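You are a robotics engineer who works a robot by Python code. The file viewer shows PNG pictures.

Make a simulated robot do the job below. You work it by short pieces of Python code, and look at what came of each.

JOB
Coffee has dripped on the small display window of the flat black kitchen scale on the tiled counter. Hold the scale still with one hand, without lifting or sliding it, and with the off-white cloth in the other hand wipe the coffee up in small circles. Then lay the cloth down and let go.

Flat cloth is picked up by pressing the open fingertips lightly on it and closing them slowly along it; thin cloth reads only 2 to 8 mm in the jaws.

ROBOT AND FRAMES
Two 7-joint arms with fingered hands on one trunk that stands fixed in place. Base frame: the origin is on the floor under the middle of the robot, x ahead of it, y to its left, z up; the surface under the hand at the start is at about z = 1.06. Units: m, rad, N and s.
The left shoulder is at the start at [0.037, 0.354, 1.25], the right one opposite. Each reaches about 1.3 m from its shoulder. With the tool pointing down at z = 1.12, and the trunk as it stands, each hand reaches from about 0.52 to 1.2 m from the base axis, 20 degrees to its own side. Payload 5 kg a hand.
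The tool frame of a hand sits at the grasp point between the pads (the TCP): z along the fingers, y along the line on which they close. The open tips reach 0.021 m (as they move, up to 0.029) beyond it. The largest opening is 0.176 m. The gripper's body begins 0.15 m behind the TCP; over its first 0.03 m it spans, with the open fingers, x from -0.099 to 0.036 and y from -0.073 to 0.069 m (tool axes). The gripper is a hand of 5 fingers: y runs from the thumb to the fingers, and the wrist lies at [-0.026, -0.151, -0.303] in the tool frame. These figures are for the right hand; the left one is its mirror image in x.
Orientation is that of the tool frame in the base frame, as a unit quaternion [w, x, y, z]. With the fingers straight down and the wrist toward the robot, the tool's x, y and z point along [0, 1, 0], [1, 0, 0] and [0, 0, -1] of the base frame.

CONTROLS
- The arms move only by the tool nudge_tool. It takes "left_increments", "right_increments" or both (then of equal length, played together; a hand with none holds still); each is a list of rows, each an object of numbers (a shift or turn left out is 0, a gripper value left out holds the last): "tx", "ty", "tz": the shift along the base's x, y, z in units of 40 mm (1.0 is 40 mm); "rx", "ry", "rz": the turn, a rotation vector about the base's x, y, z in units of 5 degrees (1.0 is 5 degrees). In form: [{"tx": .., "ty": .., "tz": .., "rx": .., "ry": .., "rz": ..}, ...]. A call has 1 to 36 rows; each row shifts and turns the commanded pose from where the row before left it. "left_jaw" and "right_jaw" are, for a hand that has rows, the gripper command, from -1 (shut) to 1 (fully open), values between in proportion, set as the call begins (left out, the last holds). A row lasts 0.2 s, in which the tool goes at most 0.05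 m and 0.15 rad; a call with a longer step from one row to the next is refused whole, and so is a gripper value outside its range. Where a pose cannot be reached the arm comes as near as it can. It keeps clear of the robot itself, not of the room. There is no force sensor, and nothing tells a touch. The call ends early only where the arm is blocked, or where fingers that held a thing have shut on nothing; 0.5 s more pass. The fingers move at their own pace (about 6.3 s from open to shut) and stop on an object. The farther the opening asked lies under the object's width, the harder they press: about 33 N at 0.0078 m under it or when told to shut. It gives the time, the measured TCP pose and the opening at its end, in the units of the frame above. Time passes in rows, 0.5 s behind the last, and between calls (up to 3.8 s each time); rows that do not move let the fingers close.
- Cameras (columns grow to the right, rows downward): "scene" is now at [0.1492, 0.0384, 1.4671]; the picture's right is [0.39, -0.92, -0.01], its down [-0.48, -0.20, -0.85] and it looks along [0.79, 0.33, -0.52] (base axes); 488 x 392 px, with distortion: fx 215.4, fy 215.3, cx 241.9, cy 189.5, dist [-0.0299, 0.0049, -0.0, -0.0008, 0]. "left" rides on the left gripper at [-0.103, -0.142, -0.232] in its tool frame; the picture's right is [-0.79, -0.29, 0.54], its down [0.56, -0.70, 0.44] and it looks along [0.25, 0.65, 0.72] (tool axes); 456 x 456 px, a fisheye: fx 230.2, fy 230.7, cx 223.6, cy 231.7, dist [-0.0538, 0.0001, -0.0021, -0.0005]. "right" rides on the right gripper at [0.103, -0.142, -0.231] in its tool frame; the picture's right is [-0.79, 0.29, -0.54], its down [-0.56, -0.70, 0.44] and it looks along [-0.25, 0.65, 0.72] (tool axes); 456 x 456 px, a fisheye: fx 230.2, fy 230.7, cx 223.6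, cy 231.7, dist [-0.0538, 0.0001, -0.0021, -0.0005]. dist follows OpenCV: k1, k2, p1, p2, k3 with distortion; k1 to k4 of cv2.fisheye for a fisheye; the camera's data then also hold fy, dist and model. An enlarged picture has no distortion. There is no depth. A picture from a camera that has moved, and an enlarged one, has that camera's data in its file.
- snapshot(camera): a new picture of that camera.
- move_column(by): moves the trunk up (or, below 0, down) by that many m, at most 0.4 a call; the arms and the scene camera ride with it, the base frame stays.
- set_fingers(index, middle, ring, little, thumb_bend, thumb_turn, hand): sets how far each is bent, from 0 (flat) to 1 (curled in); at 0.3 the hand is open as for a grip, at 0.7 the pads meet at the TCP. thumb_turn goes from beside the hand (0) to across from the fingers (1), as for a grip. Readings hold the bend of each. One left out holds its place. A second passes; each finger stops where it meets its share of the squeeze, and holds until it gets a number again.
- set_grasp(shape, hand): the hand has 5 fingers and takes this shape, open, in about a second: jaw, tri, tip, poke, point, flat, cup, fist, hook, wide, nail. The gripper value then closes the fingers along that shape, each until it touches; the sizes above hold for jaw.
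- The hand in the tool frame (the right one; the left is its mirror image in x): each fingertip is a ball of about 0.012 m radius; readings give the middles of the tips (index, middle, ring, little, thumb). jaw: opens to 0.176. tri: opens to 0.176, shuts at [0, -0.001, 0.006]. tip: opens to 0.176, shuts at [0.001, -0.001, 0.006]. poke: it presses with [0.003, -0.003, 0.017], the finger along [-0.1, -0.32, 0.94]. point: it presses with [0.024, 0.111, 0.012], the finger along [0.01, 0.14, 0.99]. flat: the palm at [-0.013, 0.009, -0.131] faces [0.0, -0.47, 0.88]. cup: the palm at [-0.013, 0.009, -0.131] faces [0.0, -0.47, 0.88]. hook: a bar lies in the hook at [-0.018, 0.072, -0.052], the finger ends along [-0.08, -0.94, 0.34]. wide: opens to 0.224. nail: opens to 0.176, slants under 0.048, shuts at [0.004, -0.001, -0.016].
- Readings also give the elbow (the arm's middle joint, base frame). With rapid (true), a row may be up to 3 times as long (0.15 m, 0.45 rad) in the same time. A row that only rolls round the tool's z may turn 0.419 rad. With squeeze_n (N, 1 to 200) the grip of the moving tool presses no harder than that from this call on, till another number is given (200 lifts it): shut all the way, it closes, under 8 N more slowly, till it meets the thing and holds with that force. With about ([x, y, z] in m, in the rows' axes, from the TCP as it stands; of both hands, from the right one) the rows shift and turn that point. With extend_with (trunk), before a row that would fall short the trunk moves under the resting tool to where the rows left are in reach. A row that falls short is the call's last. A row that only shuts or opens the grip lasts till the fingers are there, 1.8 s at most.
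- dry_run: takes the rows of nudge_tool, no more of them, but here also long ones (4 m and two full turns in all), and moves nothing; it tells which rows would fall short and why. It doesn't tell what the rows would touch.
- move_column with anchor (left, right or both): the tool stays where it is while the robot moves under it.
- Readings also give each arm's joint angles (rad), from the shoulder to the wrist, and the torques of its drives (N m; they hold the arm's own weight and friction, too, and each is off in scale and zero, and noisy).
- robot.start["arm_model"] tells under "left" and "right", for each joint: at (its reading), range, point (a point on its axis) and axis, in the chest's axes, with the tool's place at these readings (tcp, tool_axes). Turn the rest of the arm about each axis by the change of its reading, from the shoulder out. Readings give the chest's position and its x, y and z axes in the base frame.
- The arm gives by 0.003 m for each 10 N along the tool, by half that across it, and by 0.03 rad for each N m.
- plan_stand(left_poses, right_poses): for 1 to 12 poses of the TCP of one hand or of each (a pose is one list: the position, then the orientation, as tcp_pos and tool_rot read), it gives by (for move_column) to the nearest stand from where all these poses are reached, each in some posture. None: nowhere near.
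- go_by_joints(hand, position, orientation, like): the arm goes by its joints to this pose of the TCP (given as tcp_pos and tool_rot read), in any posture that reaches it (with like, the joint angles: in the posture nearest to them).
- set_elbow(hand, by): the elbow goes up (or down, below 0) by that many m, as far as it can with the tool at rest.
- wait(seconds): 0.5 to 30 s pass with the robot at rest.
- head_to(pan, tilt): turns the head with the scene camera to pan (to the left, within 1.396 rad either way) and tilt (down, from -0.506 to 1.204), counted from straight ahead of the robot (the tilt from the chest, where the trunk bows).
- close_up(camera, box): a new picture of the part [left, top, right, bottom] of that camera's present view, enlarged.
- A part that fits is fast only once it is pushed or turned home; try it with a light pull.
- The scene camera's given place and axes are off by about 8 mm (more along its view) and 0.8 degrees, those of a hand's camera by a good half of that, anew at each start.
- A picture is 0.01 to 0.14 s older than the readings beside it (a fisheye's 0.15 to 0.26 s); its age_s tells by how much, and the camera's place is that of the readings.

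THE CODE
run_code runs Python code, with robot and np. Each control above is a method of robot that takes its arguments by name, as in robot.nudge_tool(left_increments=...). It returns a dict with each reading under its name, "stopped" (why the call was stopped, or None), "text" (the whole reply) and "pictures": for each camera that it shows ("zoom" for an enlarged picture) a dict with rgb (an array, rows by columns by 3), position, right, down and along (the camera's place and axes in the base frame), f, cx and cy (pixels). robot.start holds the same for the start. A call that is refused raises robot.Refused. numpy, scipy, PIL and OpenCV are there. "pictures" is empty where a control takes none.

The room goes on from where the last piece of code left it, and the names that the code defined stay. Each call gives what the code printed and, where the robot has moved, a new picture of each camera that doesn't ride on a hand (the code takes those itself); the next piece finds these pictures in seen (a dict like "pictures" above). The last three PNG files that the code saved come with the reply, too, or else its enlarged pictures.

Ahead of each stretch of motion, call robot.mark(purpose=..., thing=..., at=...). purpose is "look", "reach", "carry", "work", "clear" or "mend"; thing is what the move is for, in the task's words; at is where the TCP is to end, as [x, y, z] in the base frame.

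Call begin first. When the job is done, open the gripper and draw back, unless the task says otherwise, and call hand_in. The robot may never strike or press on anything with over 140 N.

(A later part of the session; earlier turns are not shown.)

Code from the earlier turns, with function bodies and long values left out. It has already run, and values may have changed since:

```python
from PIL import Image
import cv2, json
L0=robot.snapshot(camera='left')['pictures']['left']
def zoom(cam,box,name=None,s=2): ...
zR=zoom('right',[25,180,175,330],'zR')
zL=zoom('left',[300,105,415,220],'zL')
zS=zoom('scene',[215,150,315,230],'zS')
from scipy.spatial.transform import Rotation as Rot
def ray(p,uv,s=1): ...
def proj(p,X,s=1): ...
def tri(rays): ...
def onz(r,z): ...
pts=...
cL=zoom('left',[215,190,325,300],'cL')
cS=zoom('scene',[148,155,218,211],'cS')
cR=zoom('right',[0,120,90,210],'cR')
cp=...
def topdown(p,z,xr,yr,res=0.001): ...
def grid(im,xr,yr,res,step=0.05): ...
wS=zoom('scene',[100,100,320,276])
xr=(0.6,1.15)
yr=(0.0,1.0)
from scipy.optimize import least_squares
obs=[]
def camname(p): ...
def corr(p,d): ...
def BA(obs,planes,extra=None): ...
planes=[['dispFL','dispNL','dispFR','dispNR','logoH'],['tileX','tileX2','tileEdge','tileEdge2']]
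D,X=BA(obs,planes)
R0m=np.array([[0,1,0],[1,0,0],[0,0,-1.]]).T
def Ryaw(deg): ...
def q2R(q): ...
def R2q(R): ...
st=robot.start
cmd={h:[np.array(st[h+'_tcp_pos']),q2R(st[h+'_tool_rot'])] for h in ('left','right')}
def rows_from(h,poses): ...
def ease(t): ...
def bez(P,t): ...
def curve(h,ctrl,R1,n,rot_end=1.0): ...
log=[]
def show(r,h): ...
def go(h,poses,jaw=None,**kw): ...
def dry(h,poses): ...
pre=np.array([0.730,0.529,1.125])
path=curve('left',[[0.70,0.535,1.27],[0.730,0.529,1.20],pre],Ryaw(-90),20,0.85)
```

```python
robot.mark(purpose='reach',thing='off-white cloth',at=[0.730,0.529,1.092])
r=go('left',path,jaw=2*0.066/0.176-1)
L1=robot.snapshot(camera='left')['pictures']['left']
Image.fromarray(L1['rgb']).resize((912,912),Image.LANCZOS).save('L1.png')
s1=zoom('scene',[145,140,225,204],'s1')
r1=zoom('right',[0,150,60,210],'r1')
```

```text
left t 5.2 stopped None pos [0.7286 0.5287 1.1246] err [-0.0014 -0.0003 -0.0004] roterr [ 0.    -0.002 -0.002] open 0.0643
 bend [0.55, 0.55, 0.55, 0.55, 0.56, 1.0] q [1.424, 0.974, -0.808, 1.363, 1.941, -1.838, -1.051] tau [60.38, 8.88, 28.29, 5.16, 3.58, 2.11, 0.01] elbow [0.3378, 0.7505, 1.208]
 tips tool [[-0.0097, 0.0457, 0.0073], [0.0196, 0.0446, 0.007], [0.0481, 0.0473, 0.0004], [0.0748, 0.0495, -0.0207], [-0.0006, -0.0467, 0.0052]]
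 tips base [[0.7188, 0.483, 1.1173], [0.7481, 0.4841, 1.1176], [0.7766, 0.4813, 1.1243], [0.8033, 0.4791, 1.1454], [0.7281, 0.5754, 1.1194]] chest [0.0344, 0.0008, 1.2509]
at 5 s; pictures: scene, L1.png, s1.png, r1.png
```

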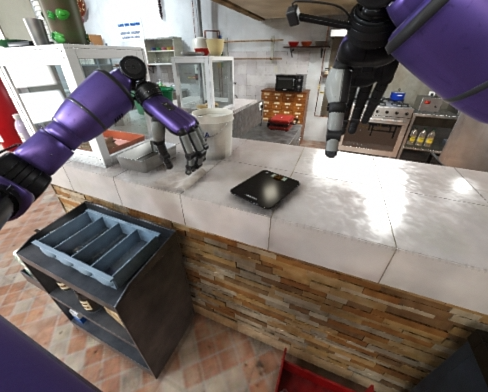

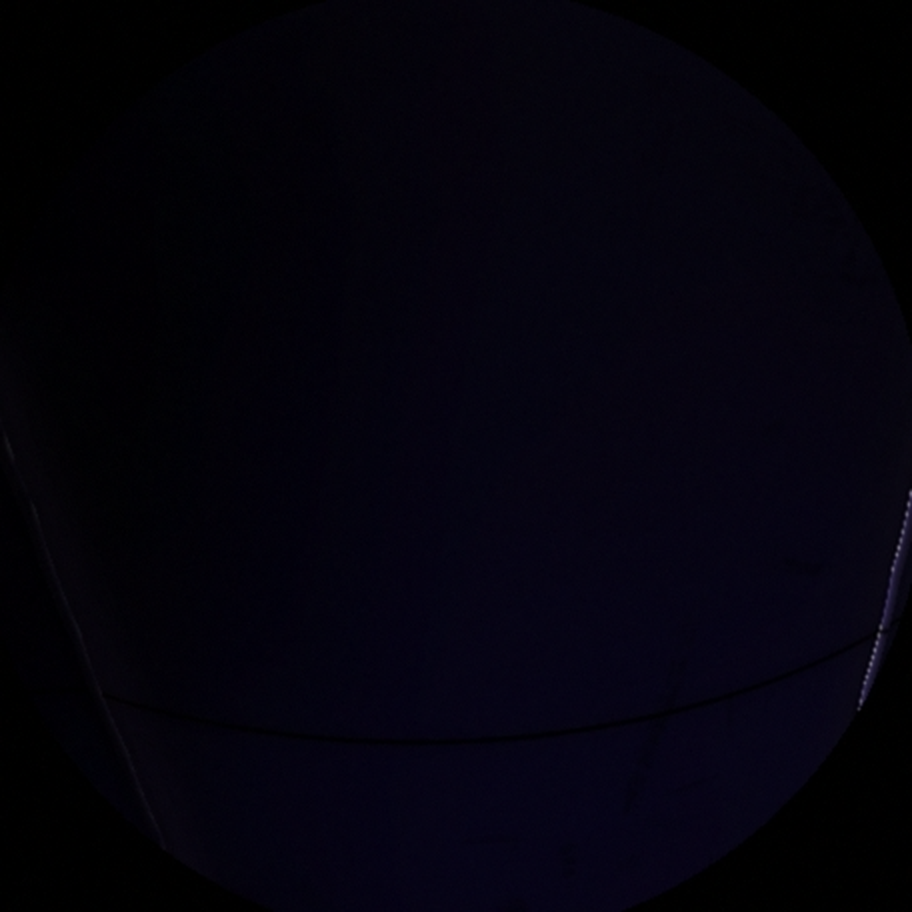

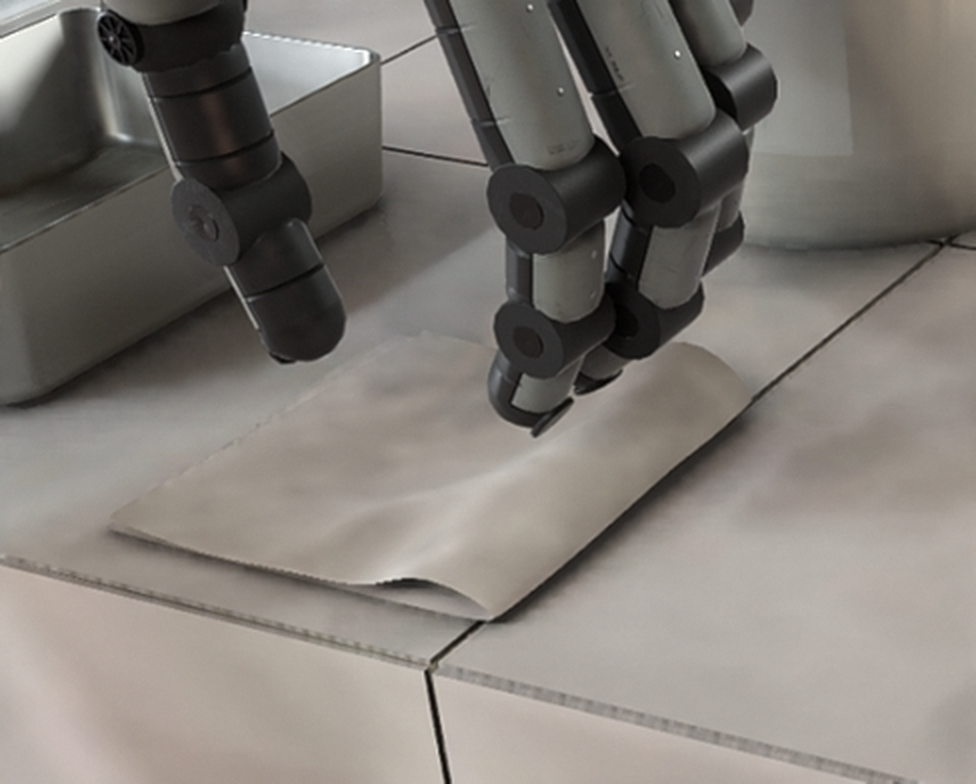

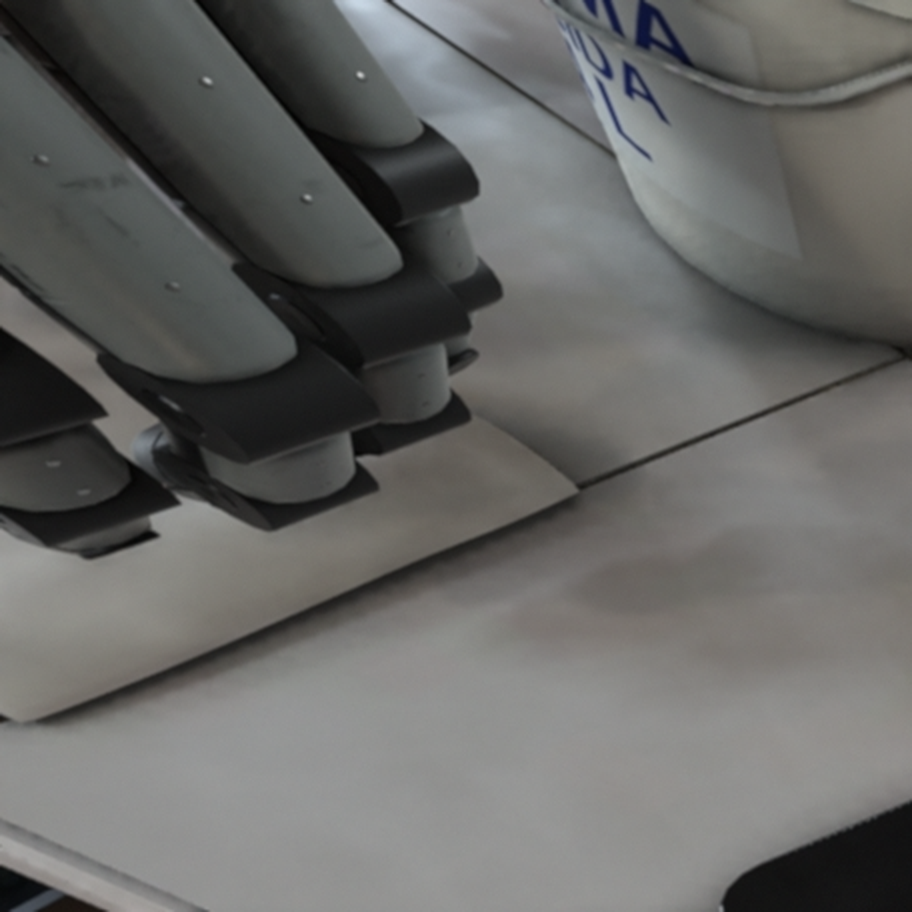

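```python
def tipsW(r,h): return np.array(r[h+'_tcp_pos'])+q2R(r[h+'_tool_rot']).apply(r[h+'_fingertips'])
def overlay(p,balls,name,s=2,rad=0.012,marks=()):
    h,w=p['rgb'].shape[:2]
    im=np.array(Image.fromarray(p['rgb']).resize((w*s,h*s),Image.LANCZOS))
    for X in balls:
        v=X-p['position'];v/=np.linalg.norm(v);a=np.cross(v,[0,0,1]);a/=np.linalg.norm(a);b=np.cross(v,a)
        t=np.linspace(0,2*np.pi,24)
        uv=proj(p,X+rad*(np.outer(np.cos(t),a)+np.outer(np.sin(t),b)),s)
        cv2.polylines(im,[np.round(uv).astype(np.int32)],True,(0,255,0),1)
    for X in marks:
        u=proj(p,np.array(X),s)[0]; cv2.drawMarker(im,(int(round(u[0])),int(round(u[1]))),(255,0,0),0,10,1)
    Image.fromarray(im).save(name+'.png')
T=tipsW(r,'left'); G=T.copy();G[:,2]=1.068
print(s1['position'],r1['position'])
overlay(corr(s1,D['S']),T,'s1',marks=G)
r1=zoom('right',[0,165,40,205])
overlay(corr(r1,D['R']),T,'r1',marks=G)
s2=zoom('scene',[70,40,220,160],'s2')
```

```text
[0.1489 0.0384 1.4672] [0.624  0.1294 1.5176]
at 5 s; pictures: s1.png, r1.png, s2.png
```

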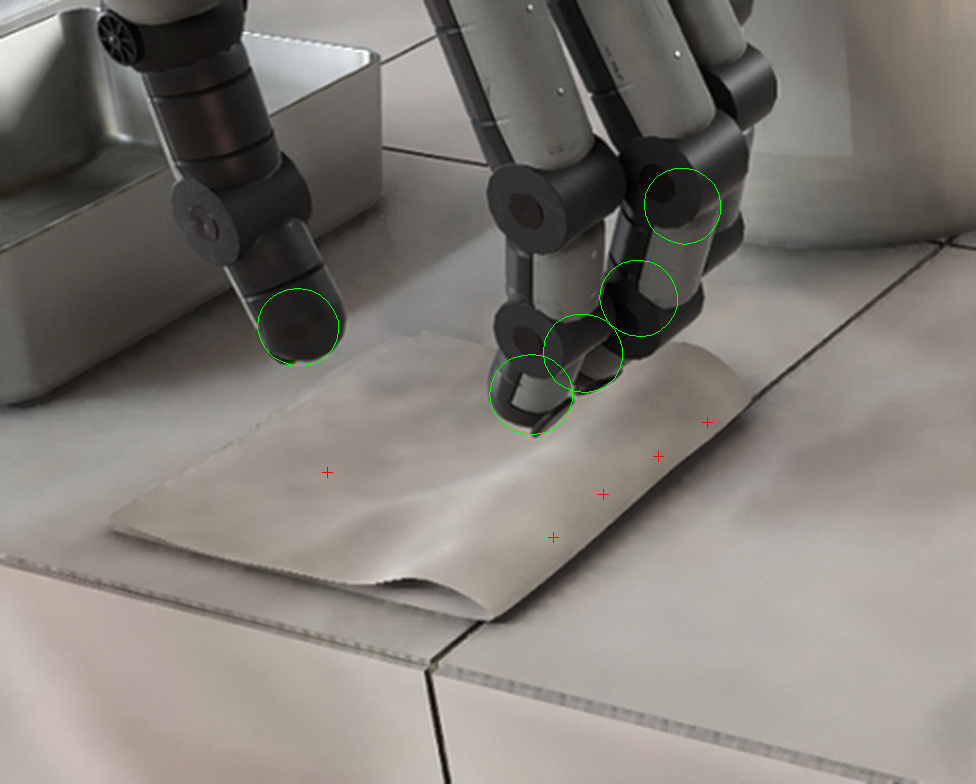

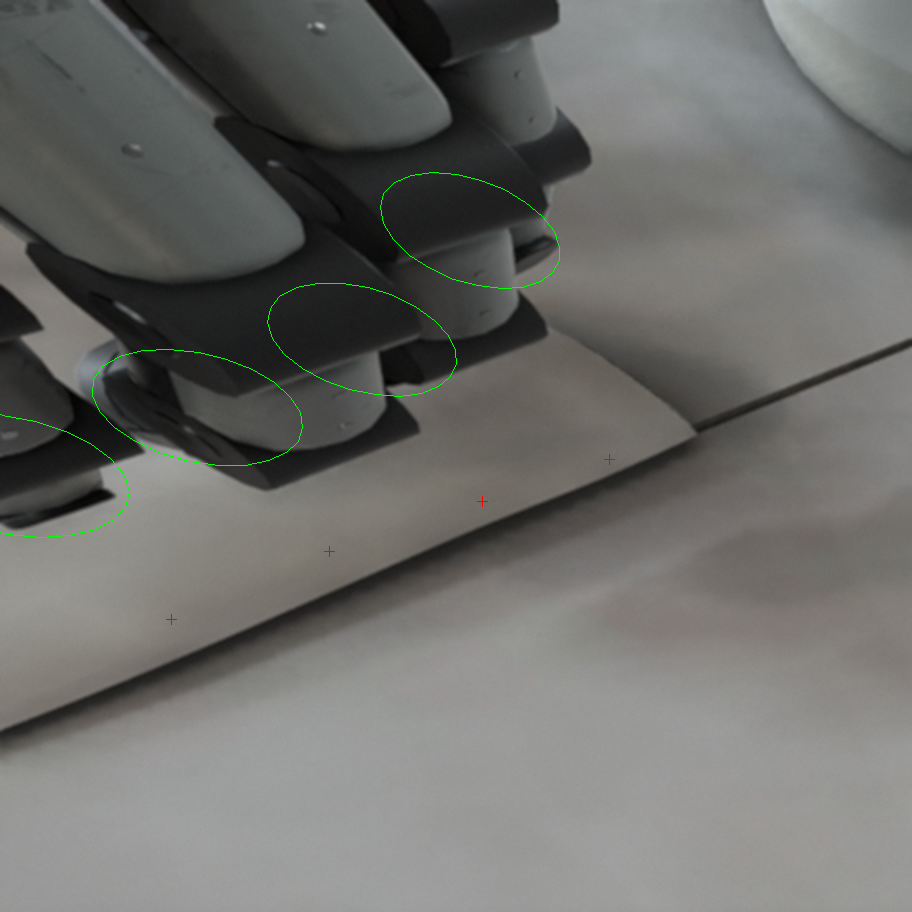

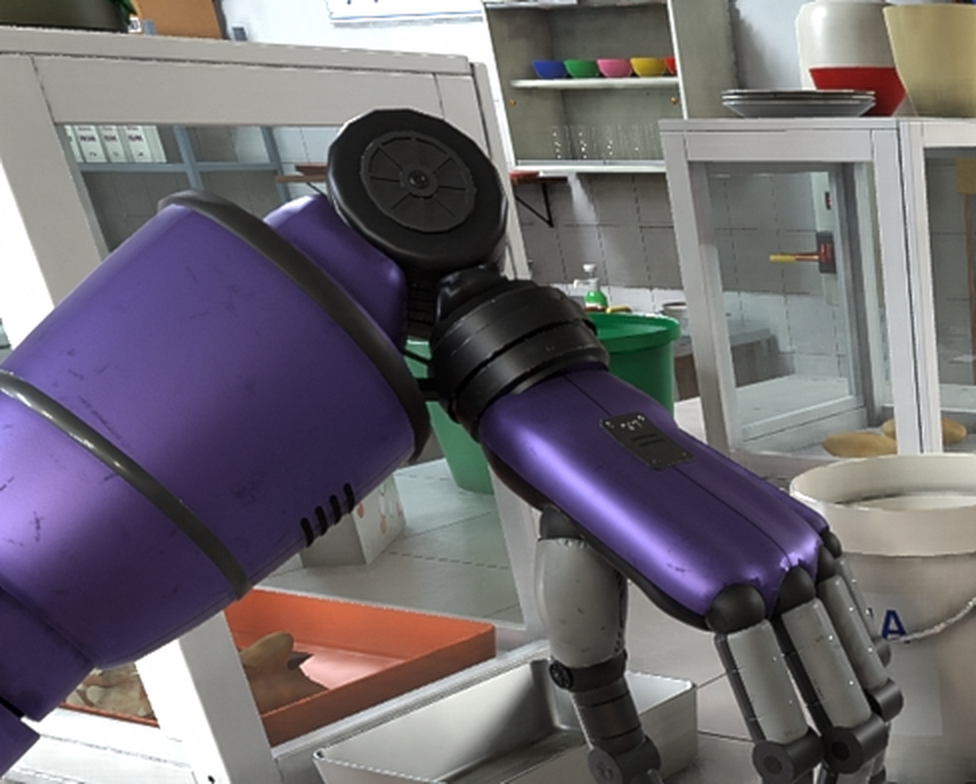

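```python
robot.mark(purpose='reach',thing='off-white cloth',at=[0.730,0.529,1.086])
r=go('left',curve('left',[[0.730,0.529,1.086]],Ryaw(-90),6))
s1=zoom('scene',[150,152,216,205],'s1')
r1=zoom('right',[0,165,50,215],'r1')
```

```text
left t 6.9 stopped None pos [0.7285 0.5284 1.0889] err [-0.0015 -0.0006  0.0029] roterr [-0.002 -0.004 -0.004] open 0.0641
 bend [0.55, 0.55, 0.55, 0.55, 0.56, 1.0] q [1.36, 0.99, -0.801, 1.389, 1.932, -1.794, -1.079] tau [55.77, 11.38, 27.72, 5.71, 3.03, 1.59, 0.0] elbow [0.3292, 0.7574, 1.1953]
 tips tool [[-0.0097, 0.0457, 0.0073], [0.0196, 0.0446, 0.007], [0.0481, 0.0473, 0.0004], [0.0748, 0.0495, -0.0207], [-0.0006, -0.0467, 0.0052]]
 tips base [[0.7186, 0.4827, 1.0817], [0.7479, 0.4837, 1.0821], [0.7764, 0.4809, 1.0888], [0.803, 0.4786, 1.11], [0.7281, 0.5751, 1.0836]] chest [0.0345, 0.0008, 1.251]
at 7 s; pictures: scene, s1.png, r1.png
```

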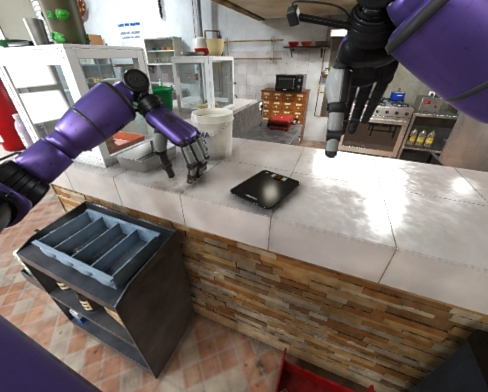

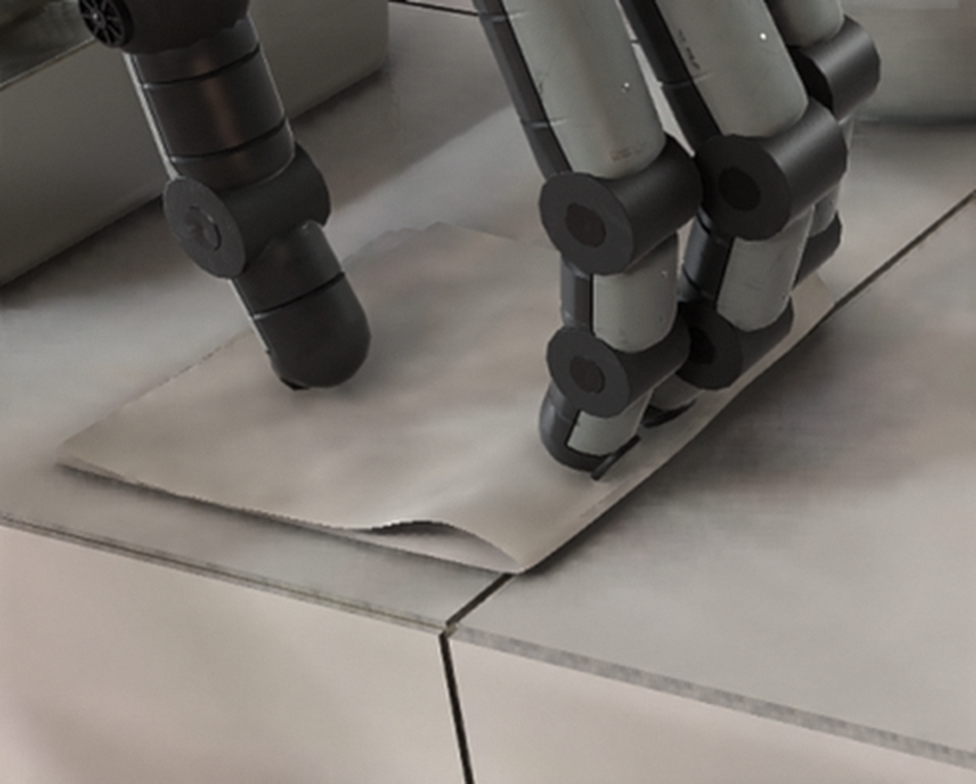

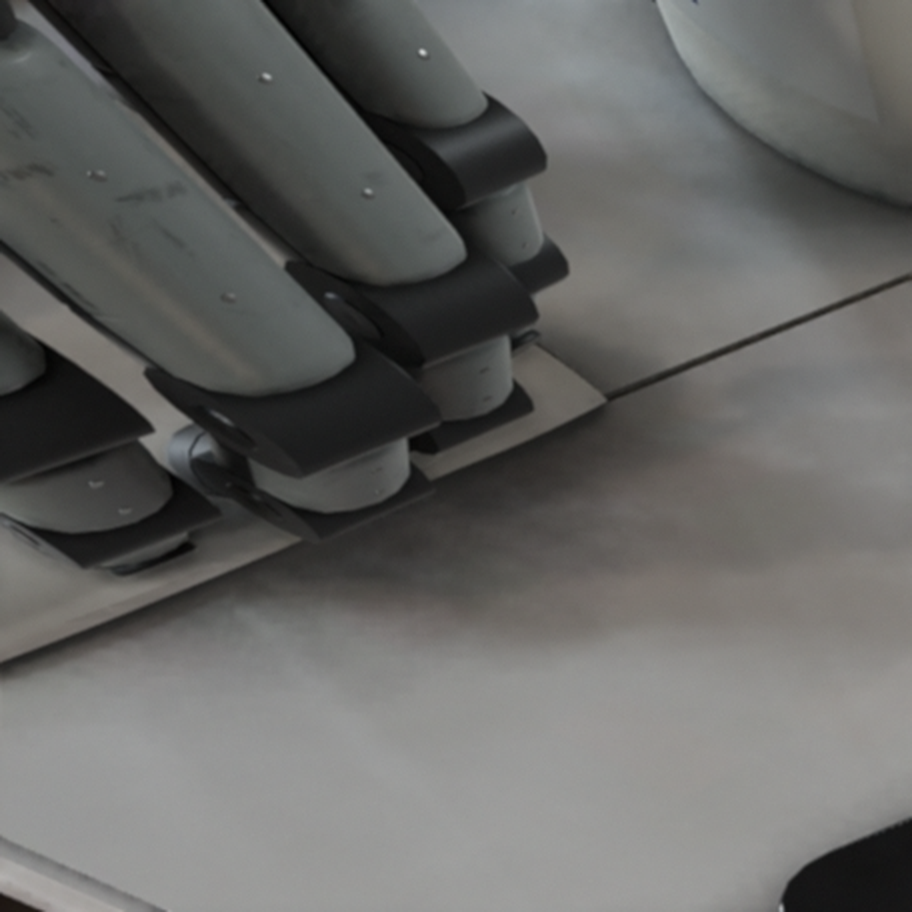

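```python
robot.mark(purpose='reach',thing='off-white cloth',at=[0.730,0.529,1.086])
Rg=Rot.from_euler('x',-1.0,degrees=True)*Ryaw(-90)
pg=np.array([0.730,0.529,1.0845])
r=go('left',[(pg,Rg)]*14,jaw=-1)
s1=zoom('scene',[150,152,216,205],'s1')
r1=zoom('right',[0,165,50,215],'r1')
```

```text
left t 10.1 stopped None pos [0.7291 0.5296 1.0864] err [-0.0009  0.0006  0.0019] roterr [-0.0005  0.002  -0.004 ] open 0.0001
 bend [0.69, 0.71, 0.71, 0.71, 0.7, 1.0] q [1.354, 0.99, -0.798, 1.381, 1.941, -1.794, -1.084] tau [56.52, 10.31, 25.6, 5.97, 2.72, 1.37, -0.09] elbow [0.3319, 0.7554, 1.1946]
 tips tool [[-0.011, 0.0076, 0.0077], [0.0189, 0.0039, 0.0046], [0.0482, 0.005, 0.0005], [0.0745, 0.008, -0.0211], [0.0013, -0.0068, 0.0048]]
 tips base [[0.7181, 0.5219, 1.0789], [0.748, 0.5255, 1.0818], [0.7773, 0.5244, 1.0859], [0.8036, 0.5217, 1.1075], [0.7304, 0.5363, 1.0815]] chest [0.0345, 0.0007, 1.2509]
at 10 s; pictures: scene, s1.png, r1.png
```

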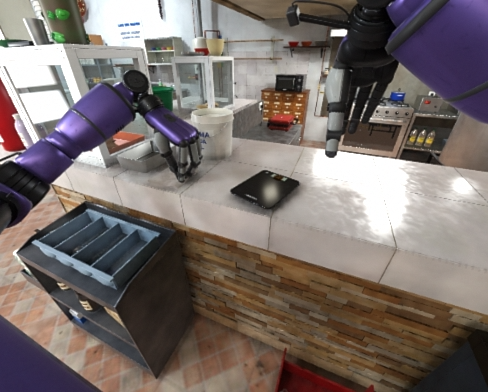

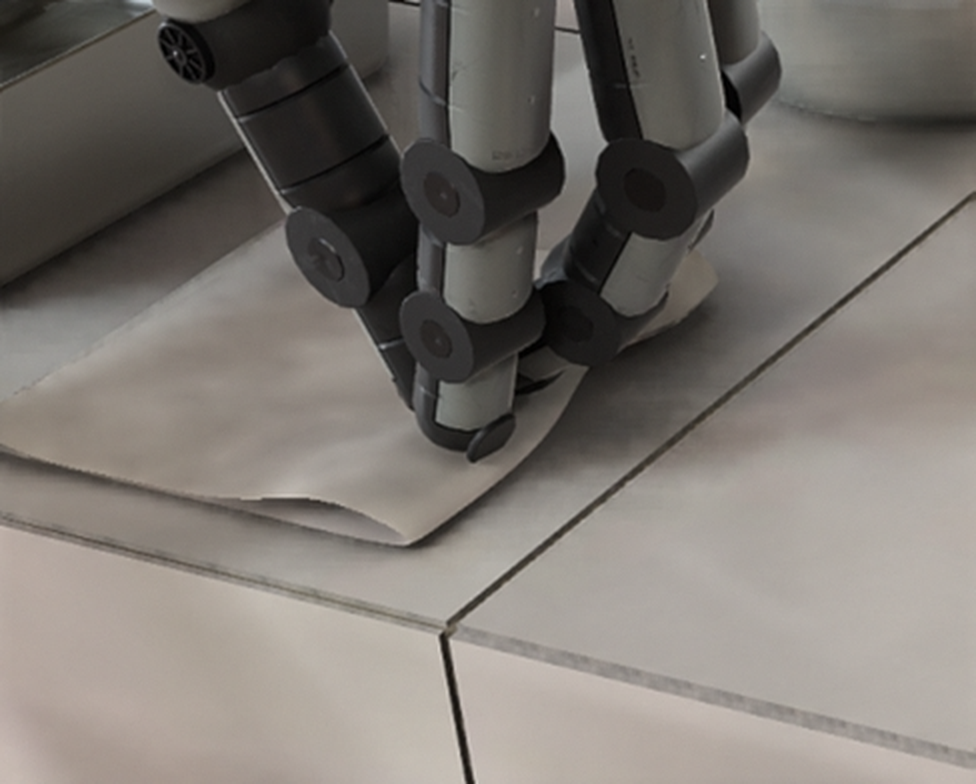

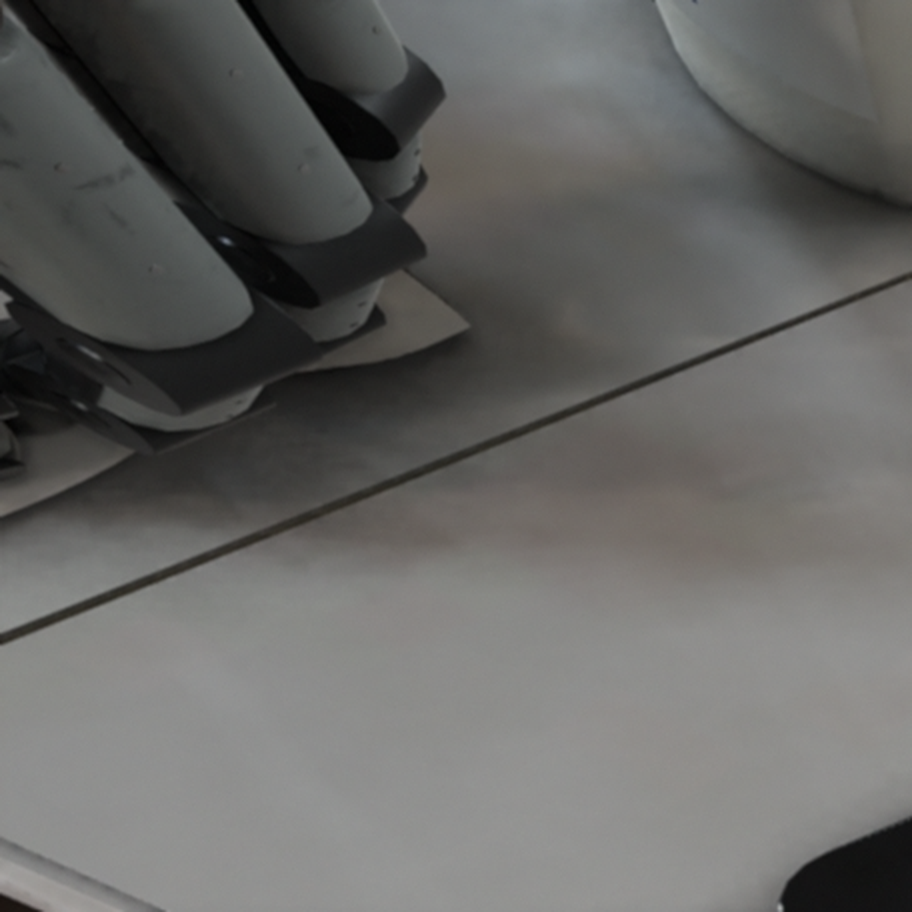

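```python
s1=zoom('scene',[135,148,215,212],'s1')
s2=zoom('scene',[168,164,200,190])
T=tipsW(r,'left')
overlay(corr(s2,D['S']),T,'s2')
r1=zoom('right',[0,180,30,235],'r1')
```

```text
at 10 s; pictures: s1.png, s2.png, r1.png
```

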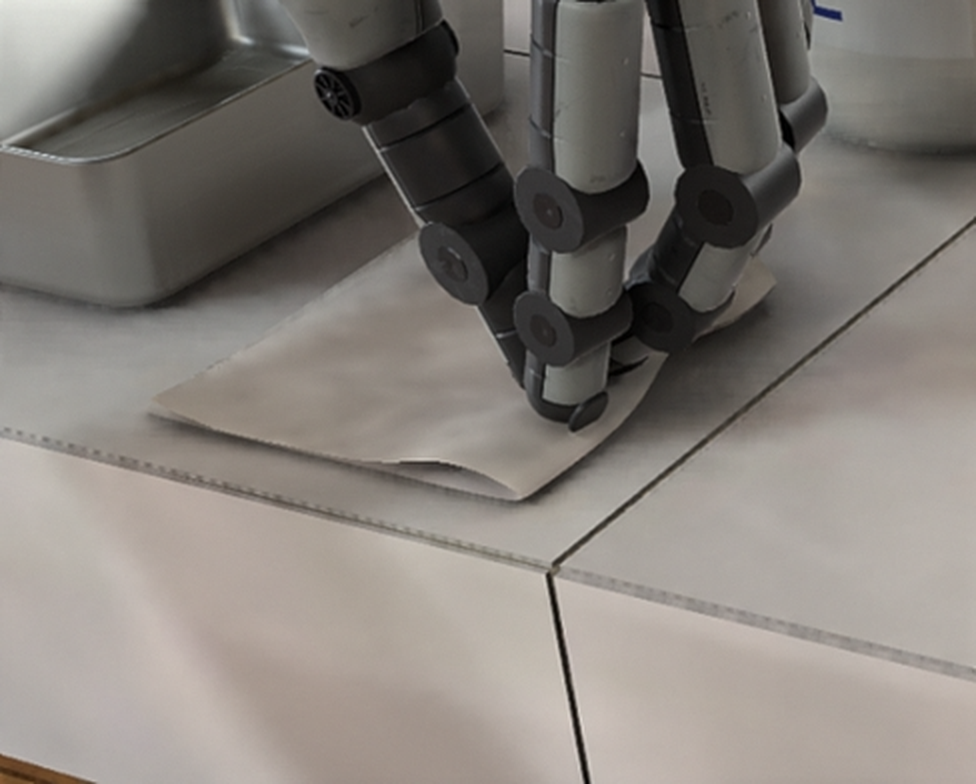

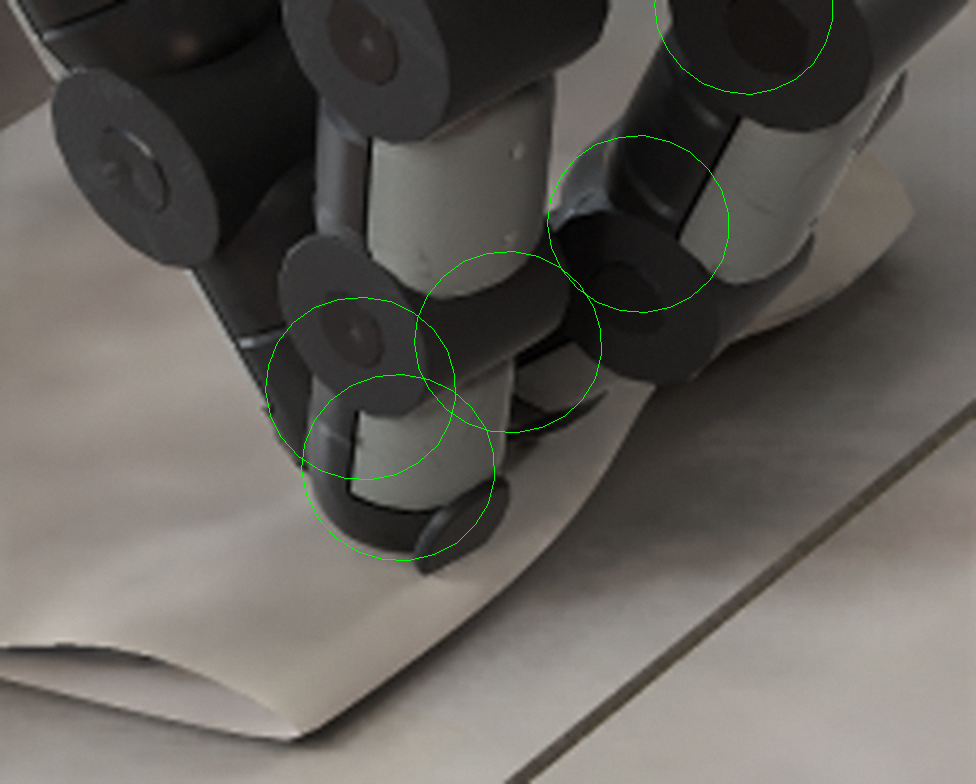

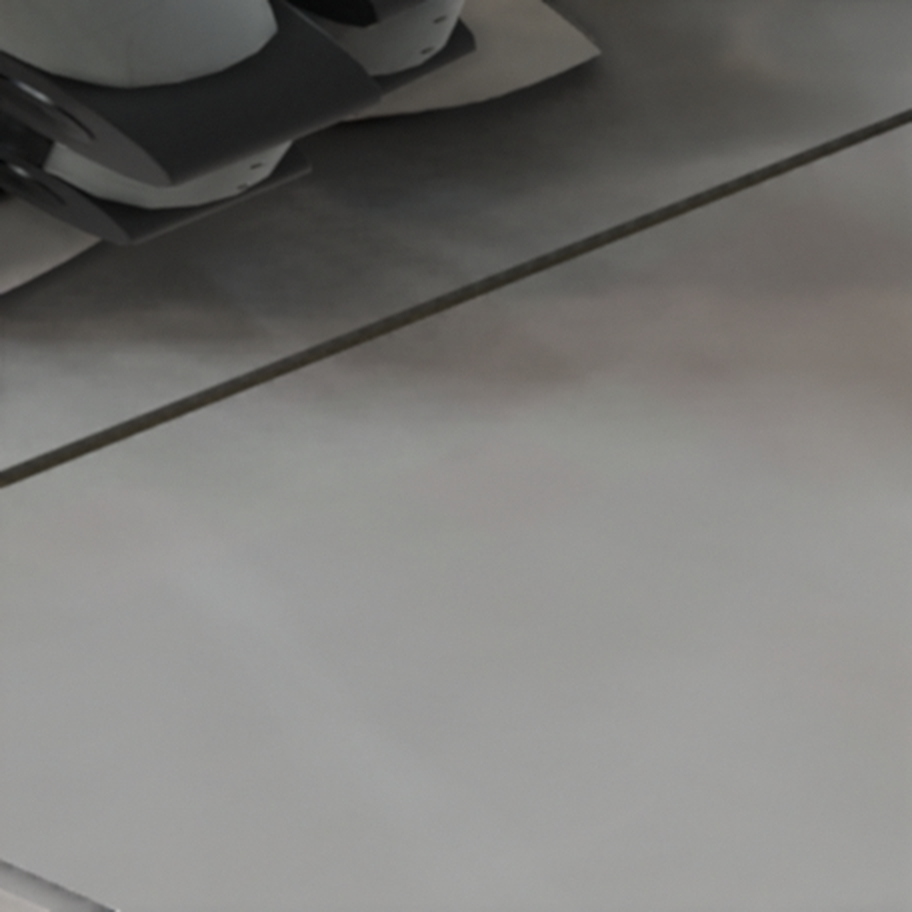

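```python
robot.mark(purpose='mend',thing='off-white cloth',at=[0.730,0.529,1.083])
def Rtilt(a,yaw=-90): return Rot.from_euler('z',yaw+90,degrees=True)*Rot.from_euler('x',-a,degrees=True)*Ryaw(-90)
p2=np.array([0.730,0.529,1.082])
poses=[(pg,Rtilt(1.0))]*13+[(pg+(p2-pg)*k/3,Rtilt(1.0+0.9*k/3)) for k in (1,2,3)]
r=go('left',poses,jaw=2*0.076/0.176-1)
s1=zoom('scene',[140,150,216,211],'s1')
r1=zoom('right',[0,165,50,215],'r1')
```

```text
left t 14.6 stopped None pos [0.7301 0.5292 1.0858] err [0.0001 0.0002 0.0038] roterr [ 0.0072  0.0019 -0.004 ] open 0.075
 bend [0.53, 0.53, 0.53, 0.53, 0.53, 1.0] q [1.346, 0.991, -0.792, 1.377, 1.948, -1.791, -1.087] tau [54.56, 9.44, 25.22, 6.27, 3.18, 1.77, -0.15] elbow [0.3249, 0.7589, 1.186]
 tips tool [[-0.0108, 0.0497, 0.0073], [0.0188, 0.05, 0.0064], [0.0476, 0.0518, 0.0007], [0.0752, 0.0546, -0.0213], [-0.0008, -0.0523, 0.0059]]
 tips base [[0.7191, 0.4794, 1.0798], [0.7487, 0.479, 1.0807], [0.7775, 0.4772, 1.0864], [0.8051, 0.4749, 1.1084], [0.7295, 0.5813, 1.0785]] chest [0.0334, 0.0, 1.2504]
at 15 s; pictures: scene, s1.png, r1.png
```

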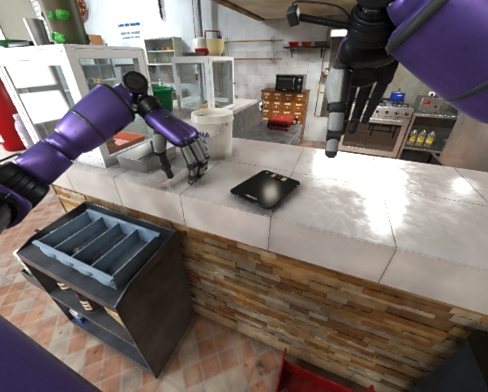

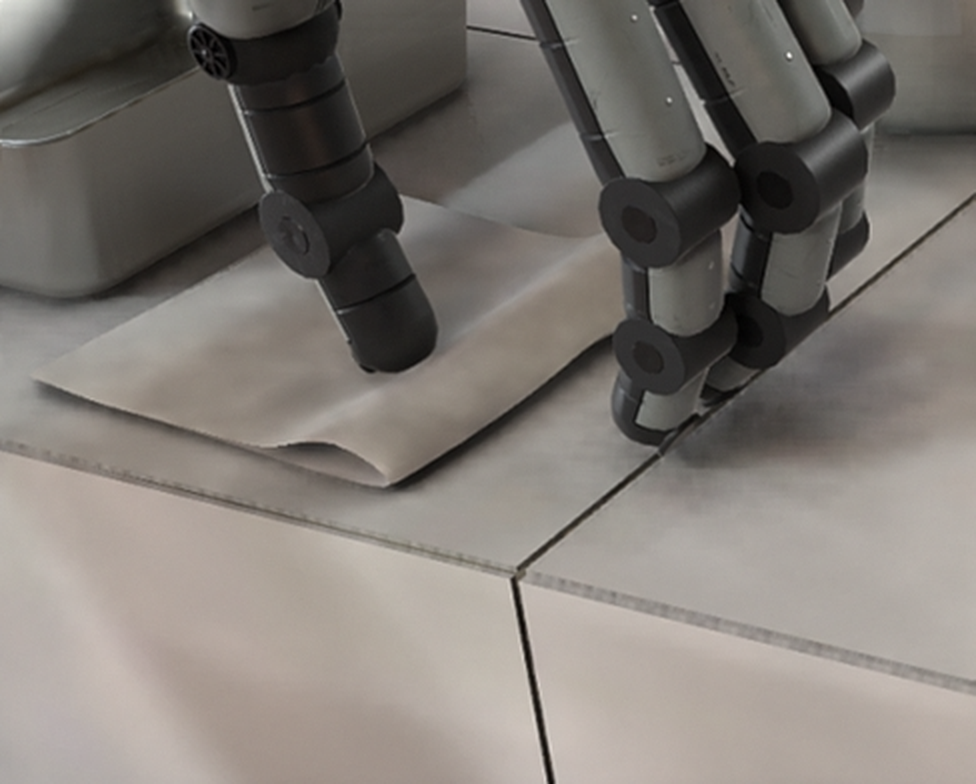

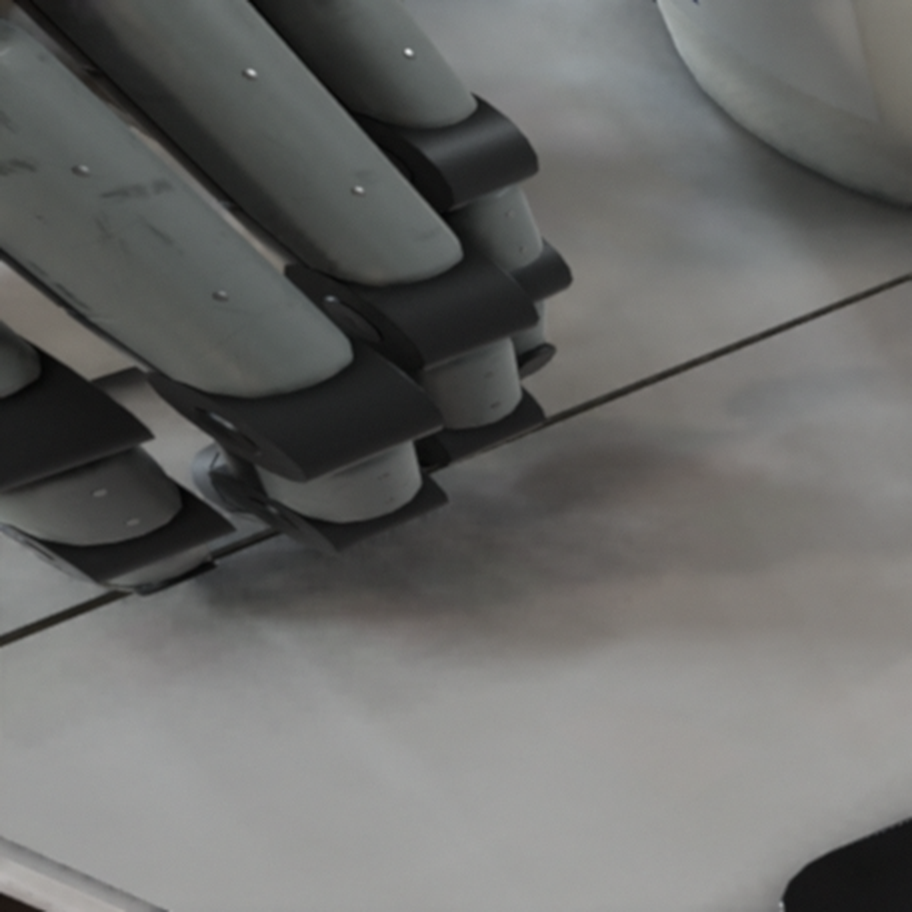

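```python
S=corr(s1,D['S'])
for n,uv,z in (('NR',(389,485),1.0665),('NL',(30,377),1.066),('edge',(612,334),1.068),('edge2',(520,395),1.067),('traybase',(100,294),1.0627),('traybase2',(255,207),1.0627)):
    print(n,onz(ray(S,uv,2),z))
a=zoom('scene',[178,168,208,192],'a')
b=zoom('right',[0,183,22,205],'b')
w=zoom('scene',[105,125,205,205],'w')
```

```text
NR [0.6702 0.5374 1.0665]
NL [0.683 0.683 1.066]
edge [0.7698 0.5299 1.068 ]
edge2 [0.7276 0.5341 1.067 ]
traybase [0.7401 0.7095 1.0627]
traybase2 [0.8125 0.7078 1.0627]
at 15 s; pictures: a.png, b.png, w.png
```

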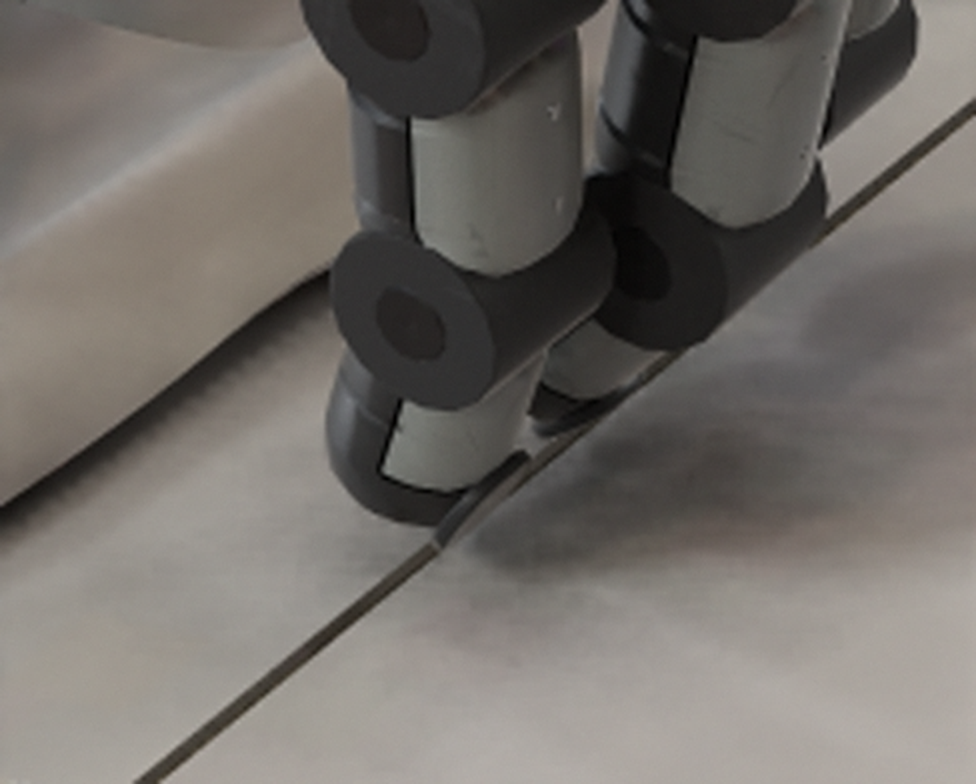

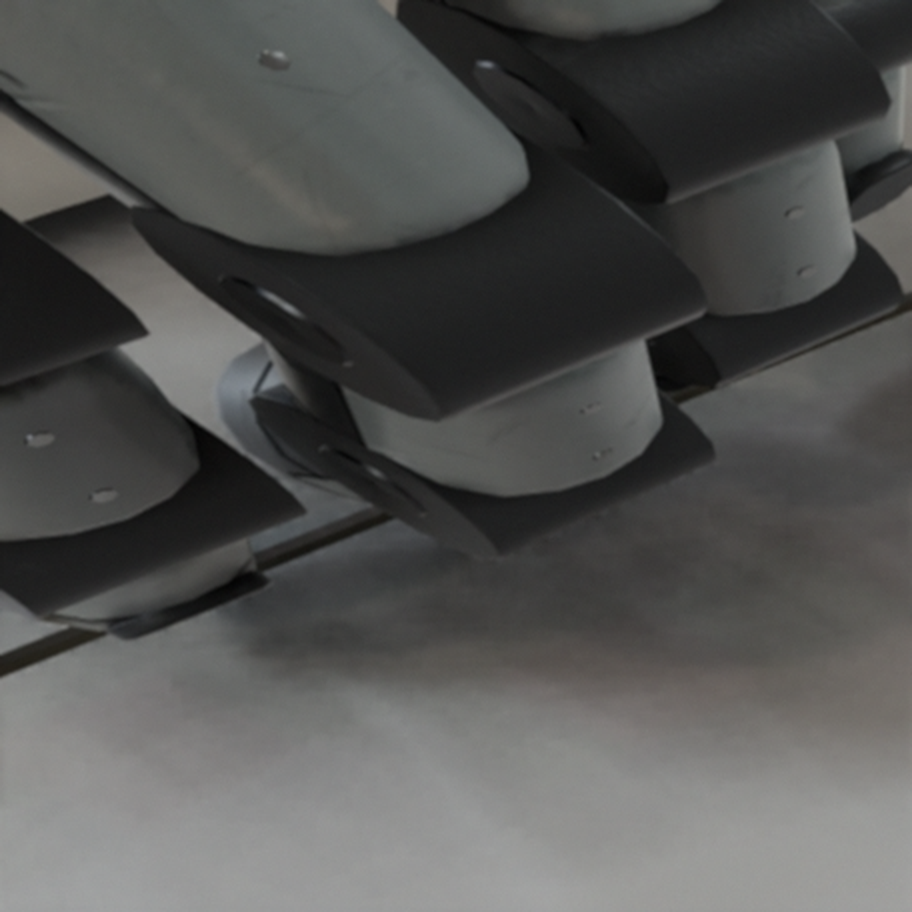

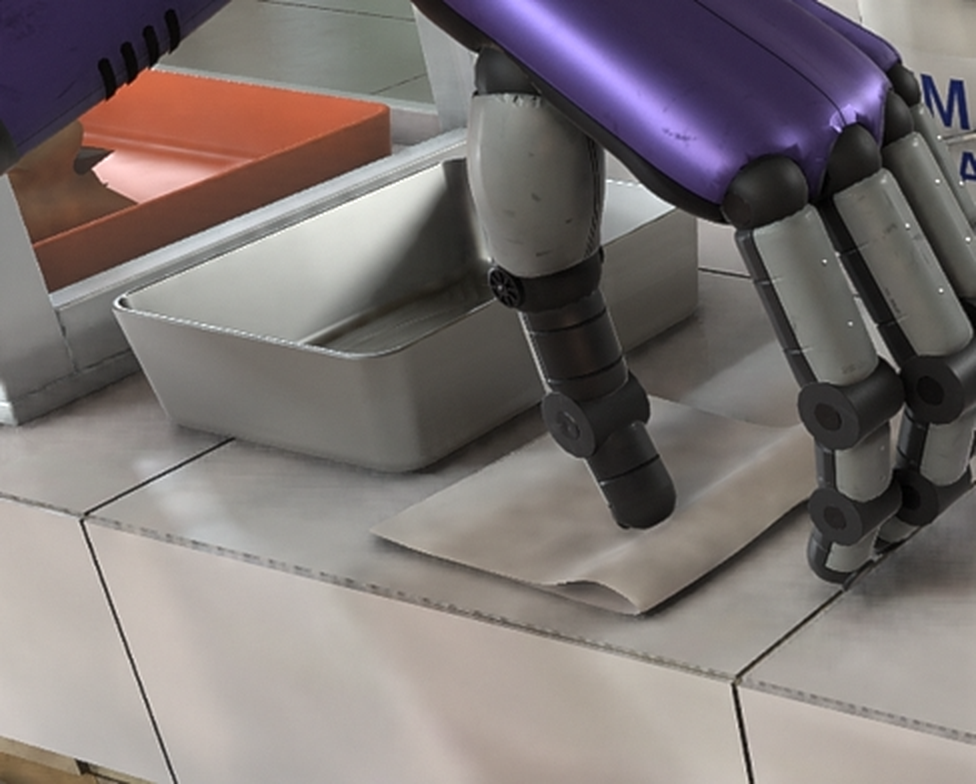

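```python
print(tri([ray(corr(a,D['S']),(437,546),2),ray(corr(b,D['R']),(106,630),2)]))
p3=np.array([0.731,0.574,1.0815])
robot.mark(purpose='mend',thing='off-white cloth',at=p3.tolist())
ys=[0.0,0.002,0.012,0.030,0.042,0.045,0.045,0.045]; zs=[1.090,1.098,1.102,1.102,1.098,1.090,1.084,1.0815]
poses=[(np.array([0.730+0.001*dy/0.045,0.529+dy,z]),Rtilt(1.9)) for dy,z in zip(ys,zs)]
r=go('left',poses)
s1=zoom('scene',[135,148,215,212],'s1')
r1=zoom('right',[0,160,50,210],'r1')
```

```text
(array([0.7113, 0.4747, 1.069 ]), [np.float64(0.0017400408024472157), np.float64(0.0017400408024474405)])
left t 16.6 stopped None pos [0.7288 0.5739 1.0851] err [-0.0022 -0.0001  0.0036] roterr [ 0.0072  0.0039 -0.0041] open 0.0747
 bend [0.53, 0.53, 0.53, 0.53, 0.53, 1.0] q [1.367, 1.011, -0.801, 1.299, 1.95, -1.834, -1.164] tau [54.18, 11.89, 24.94, 6.33, 3.02, 1.11, -0.24] elbow [0.3206, 0.7621, 1.1993]
 tips tool [[-0.0108, 0.0497, 0.0073], [0.0188, 0.05, 0.0064], [0.0476, 0.0518, 0.0007], [0.0752, 0.0546, -0.0213], [0.0, -0.051, 0.0041]]
 tips base [[0.7178, 0.5241, 1.0791], [0.7474, 0.5237, 1.0799], [0.7762, 0.5219, 1.0856], [0.8039, 0.5196, 1.1075], [0.729, 0.6248, 1.0797]] chest [0.0349, -0.0003, 1.2487]
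at 17 s; pictures: scene, s1.png, r1.png
```

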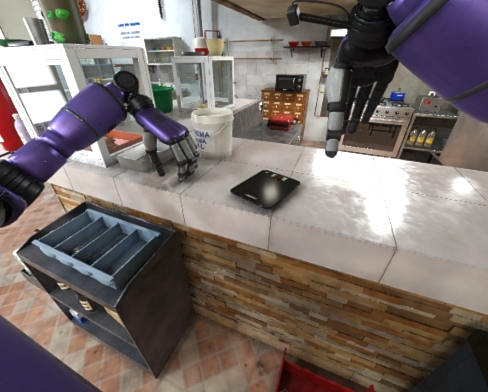

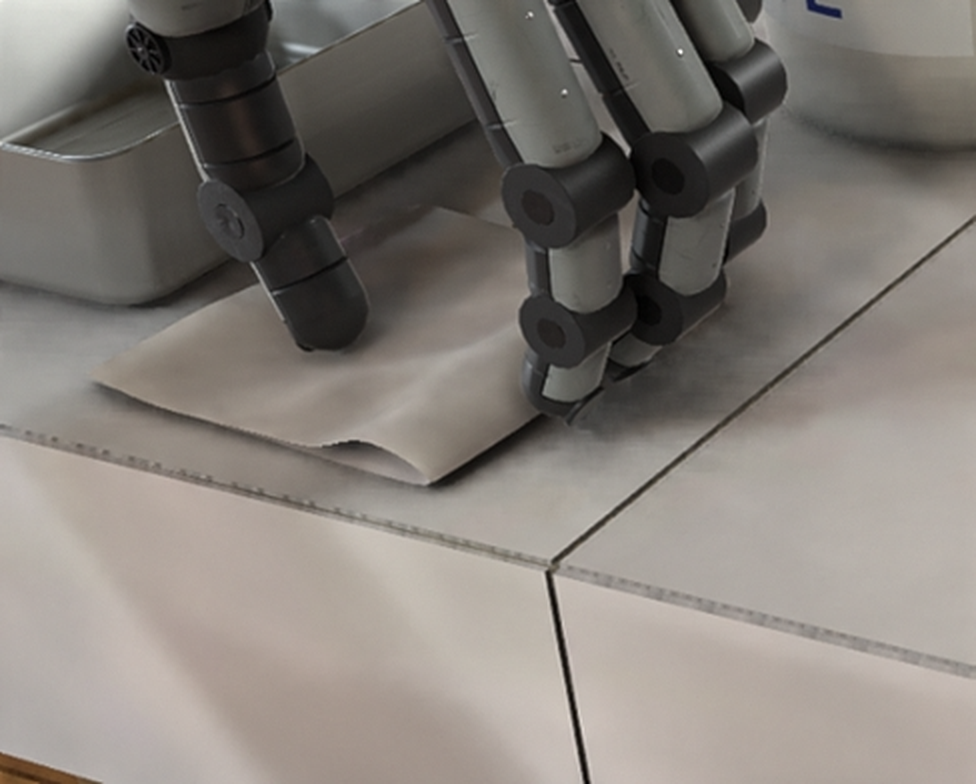

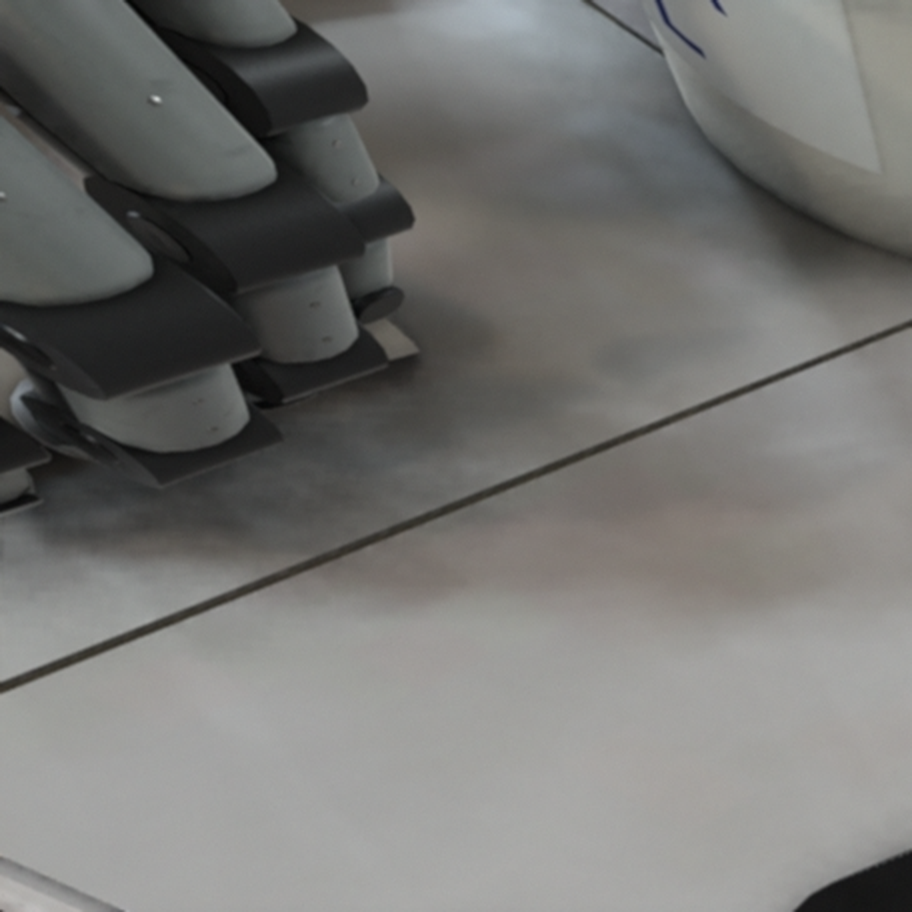

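```python
p4=np.array([0.731,0.574,1.0805])
robot.mark(purpose='reach',thing='off-white cloth',at=p4.tolist())
poses=[(p4,Rtilt(np.degrees(0.0030/(0.102-0.0056*k)))) for k in range(1,8)]
r=go('left',poses,jaw=2*0.033/0.176-1)
s1=zoom('scene',[140,150,206,203],'s1')
r1=zoom('right',[0,160,40,200],'r1')
```

```text
left t 18.5 stopped None pos [0.7286 0.5754 1.0818] err [-0.0024  0.0014  0.0013] roterr [ 0.0058 -0.0001 -0.004 ] open 0.0243
 bend [0.69, 0.67, 0.68, 0.68, 0.64, 1.0] q [1.354, 1.016, -0.794, 1.297, 1.96, -1.827, -1.175] tau [55.4, 11.76, 26.95, 6.7, 3.03, 1.35, -0.22] elbow [0.3177, 0.7623, 1.1943]
 tips tool [[-0.0101, 0.0182, 0.0061], [0.0195, 0.0209, 0.0056], [0.0493, 0.0186, -0.001], [0.0744, 0.0221, -0.0207], [-0.0012, -0.018, 0.0014]]
 tips base [[0.7184, 0.557, 1.0765], [0.748, 0.5542, 1.0771], [0.7778, 0.5567, 1.0836], [0.8029, 0.5539, 1.1034], [0.7275, 0.5933, 1.0796]] chest [0.035, -0.0001, 1.2486]
at 19 s; pictures: scene, s1.png, r1.png
```

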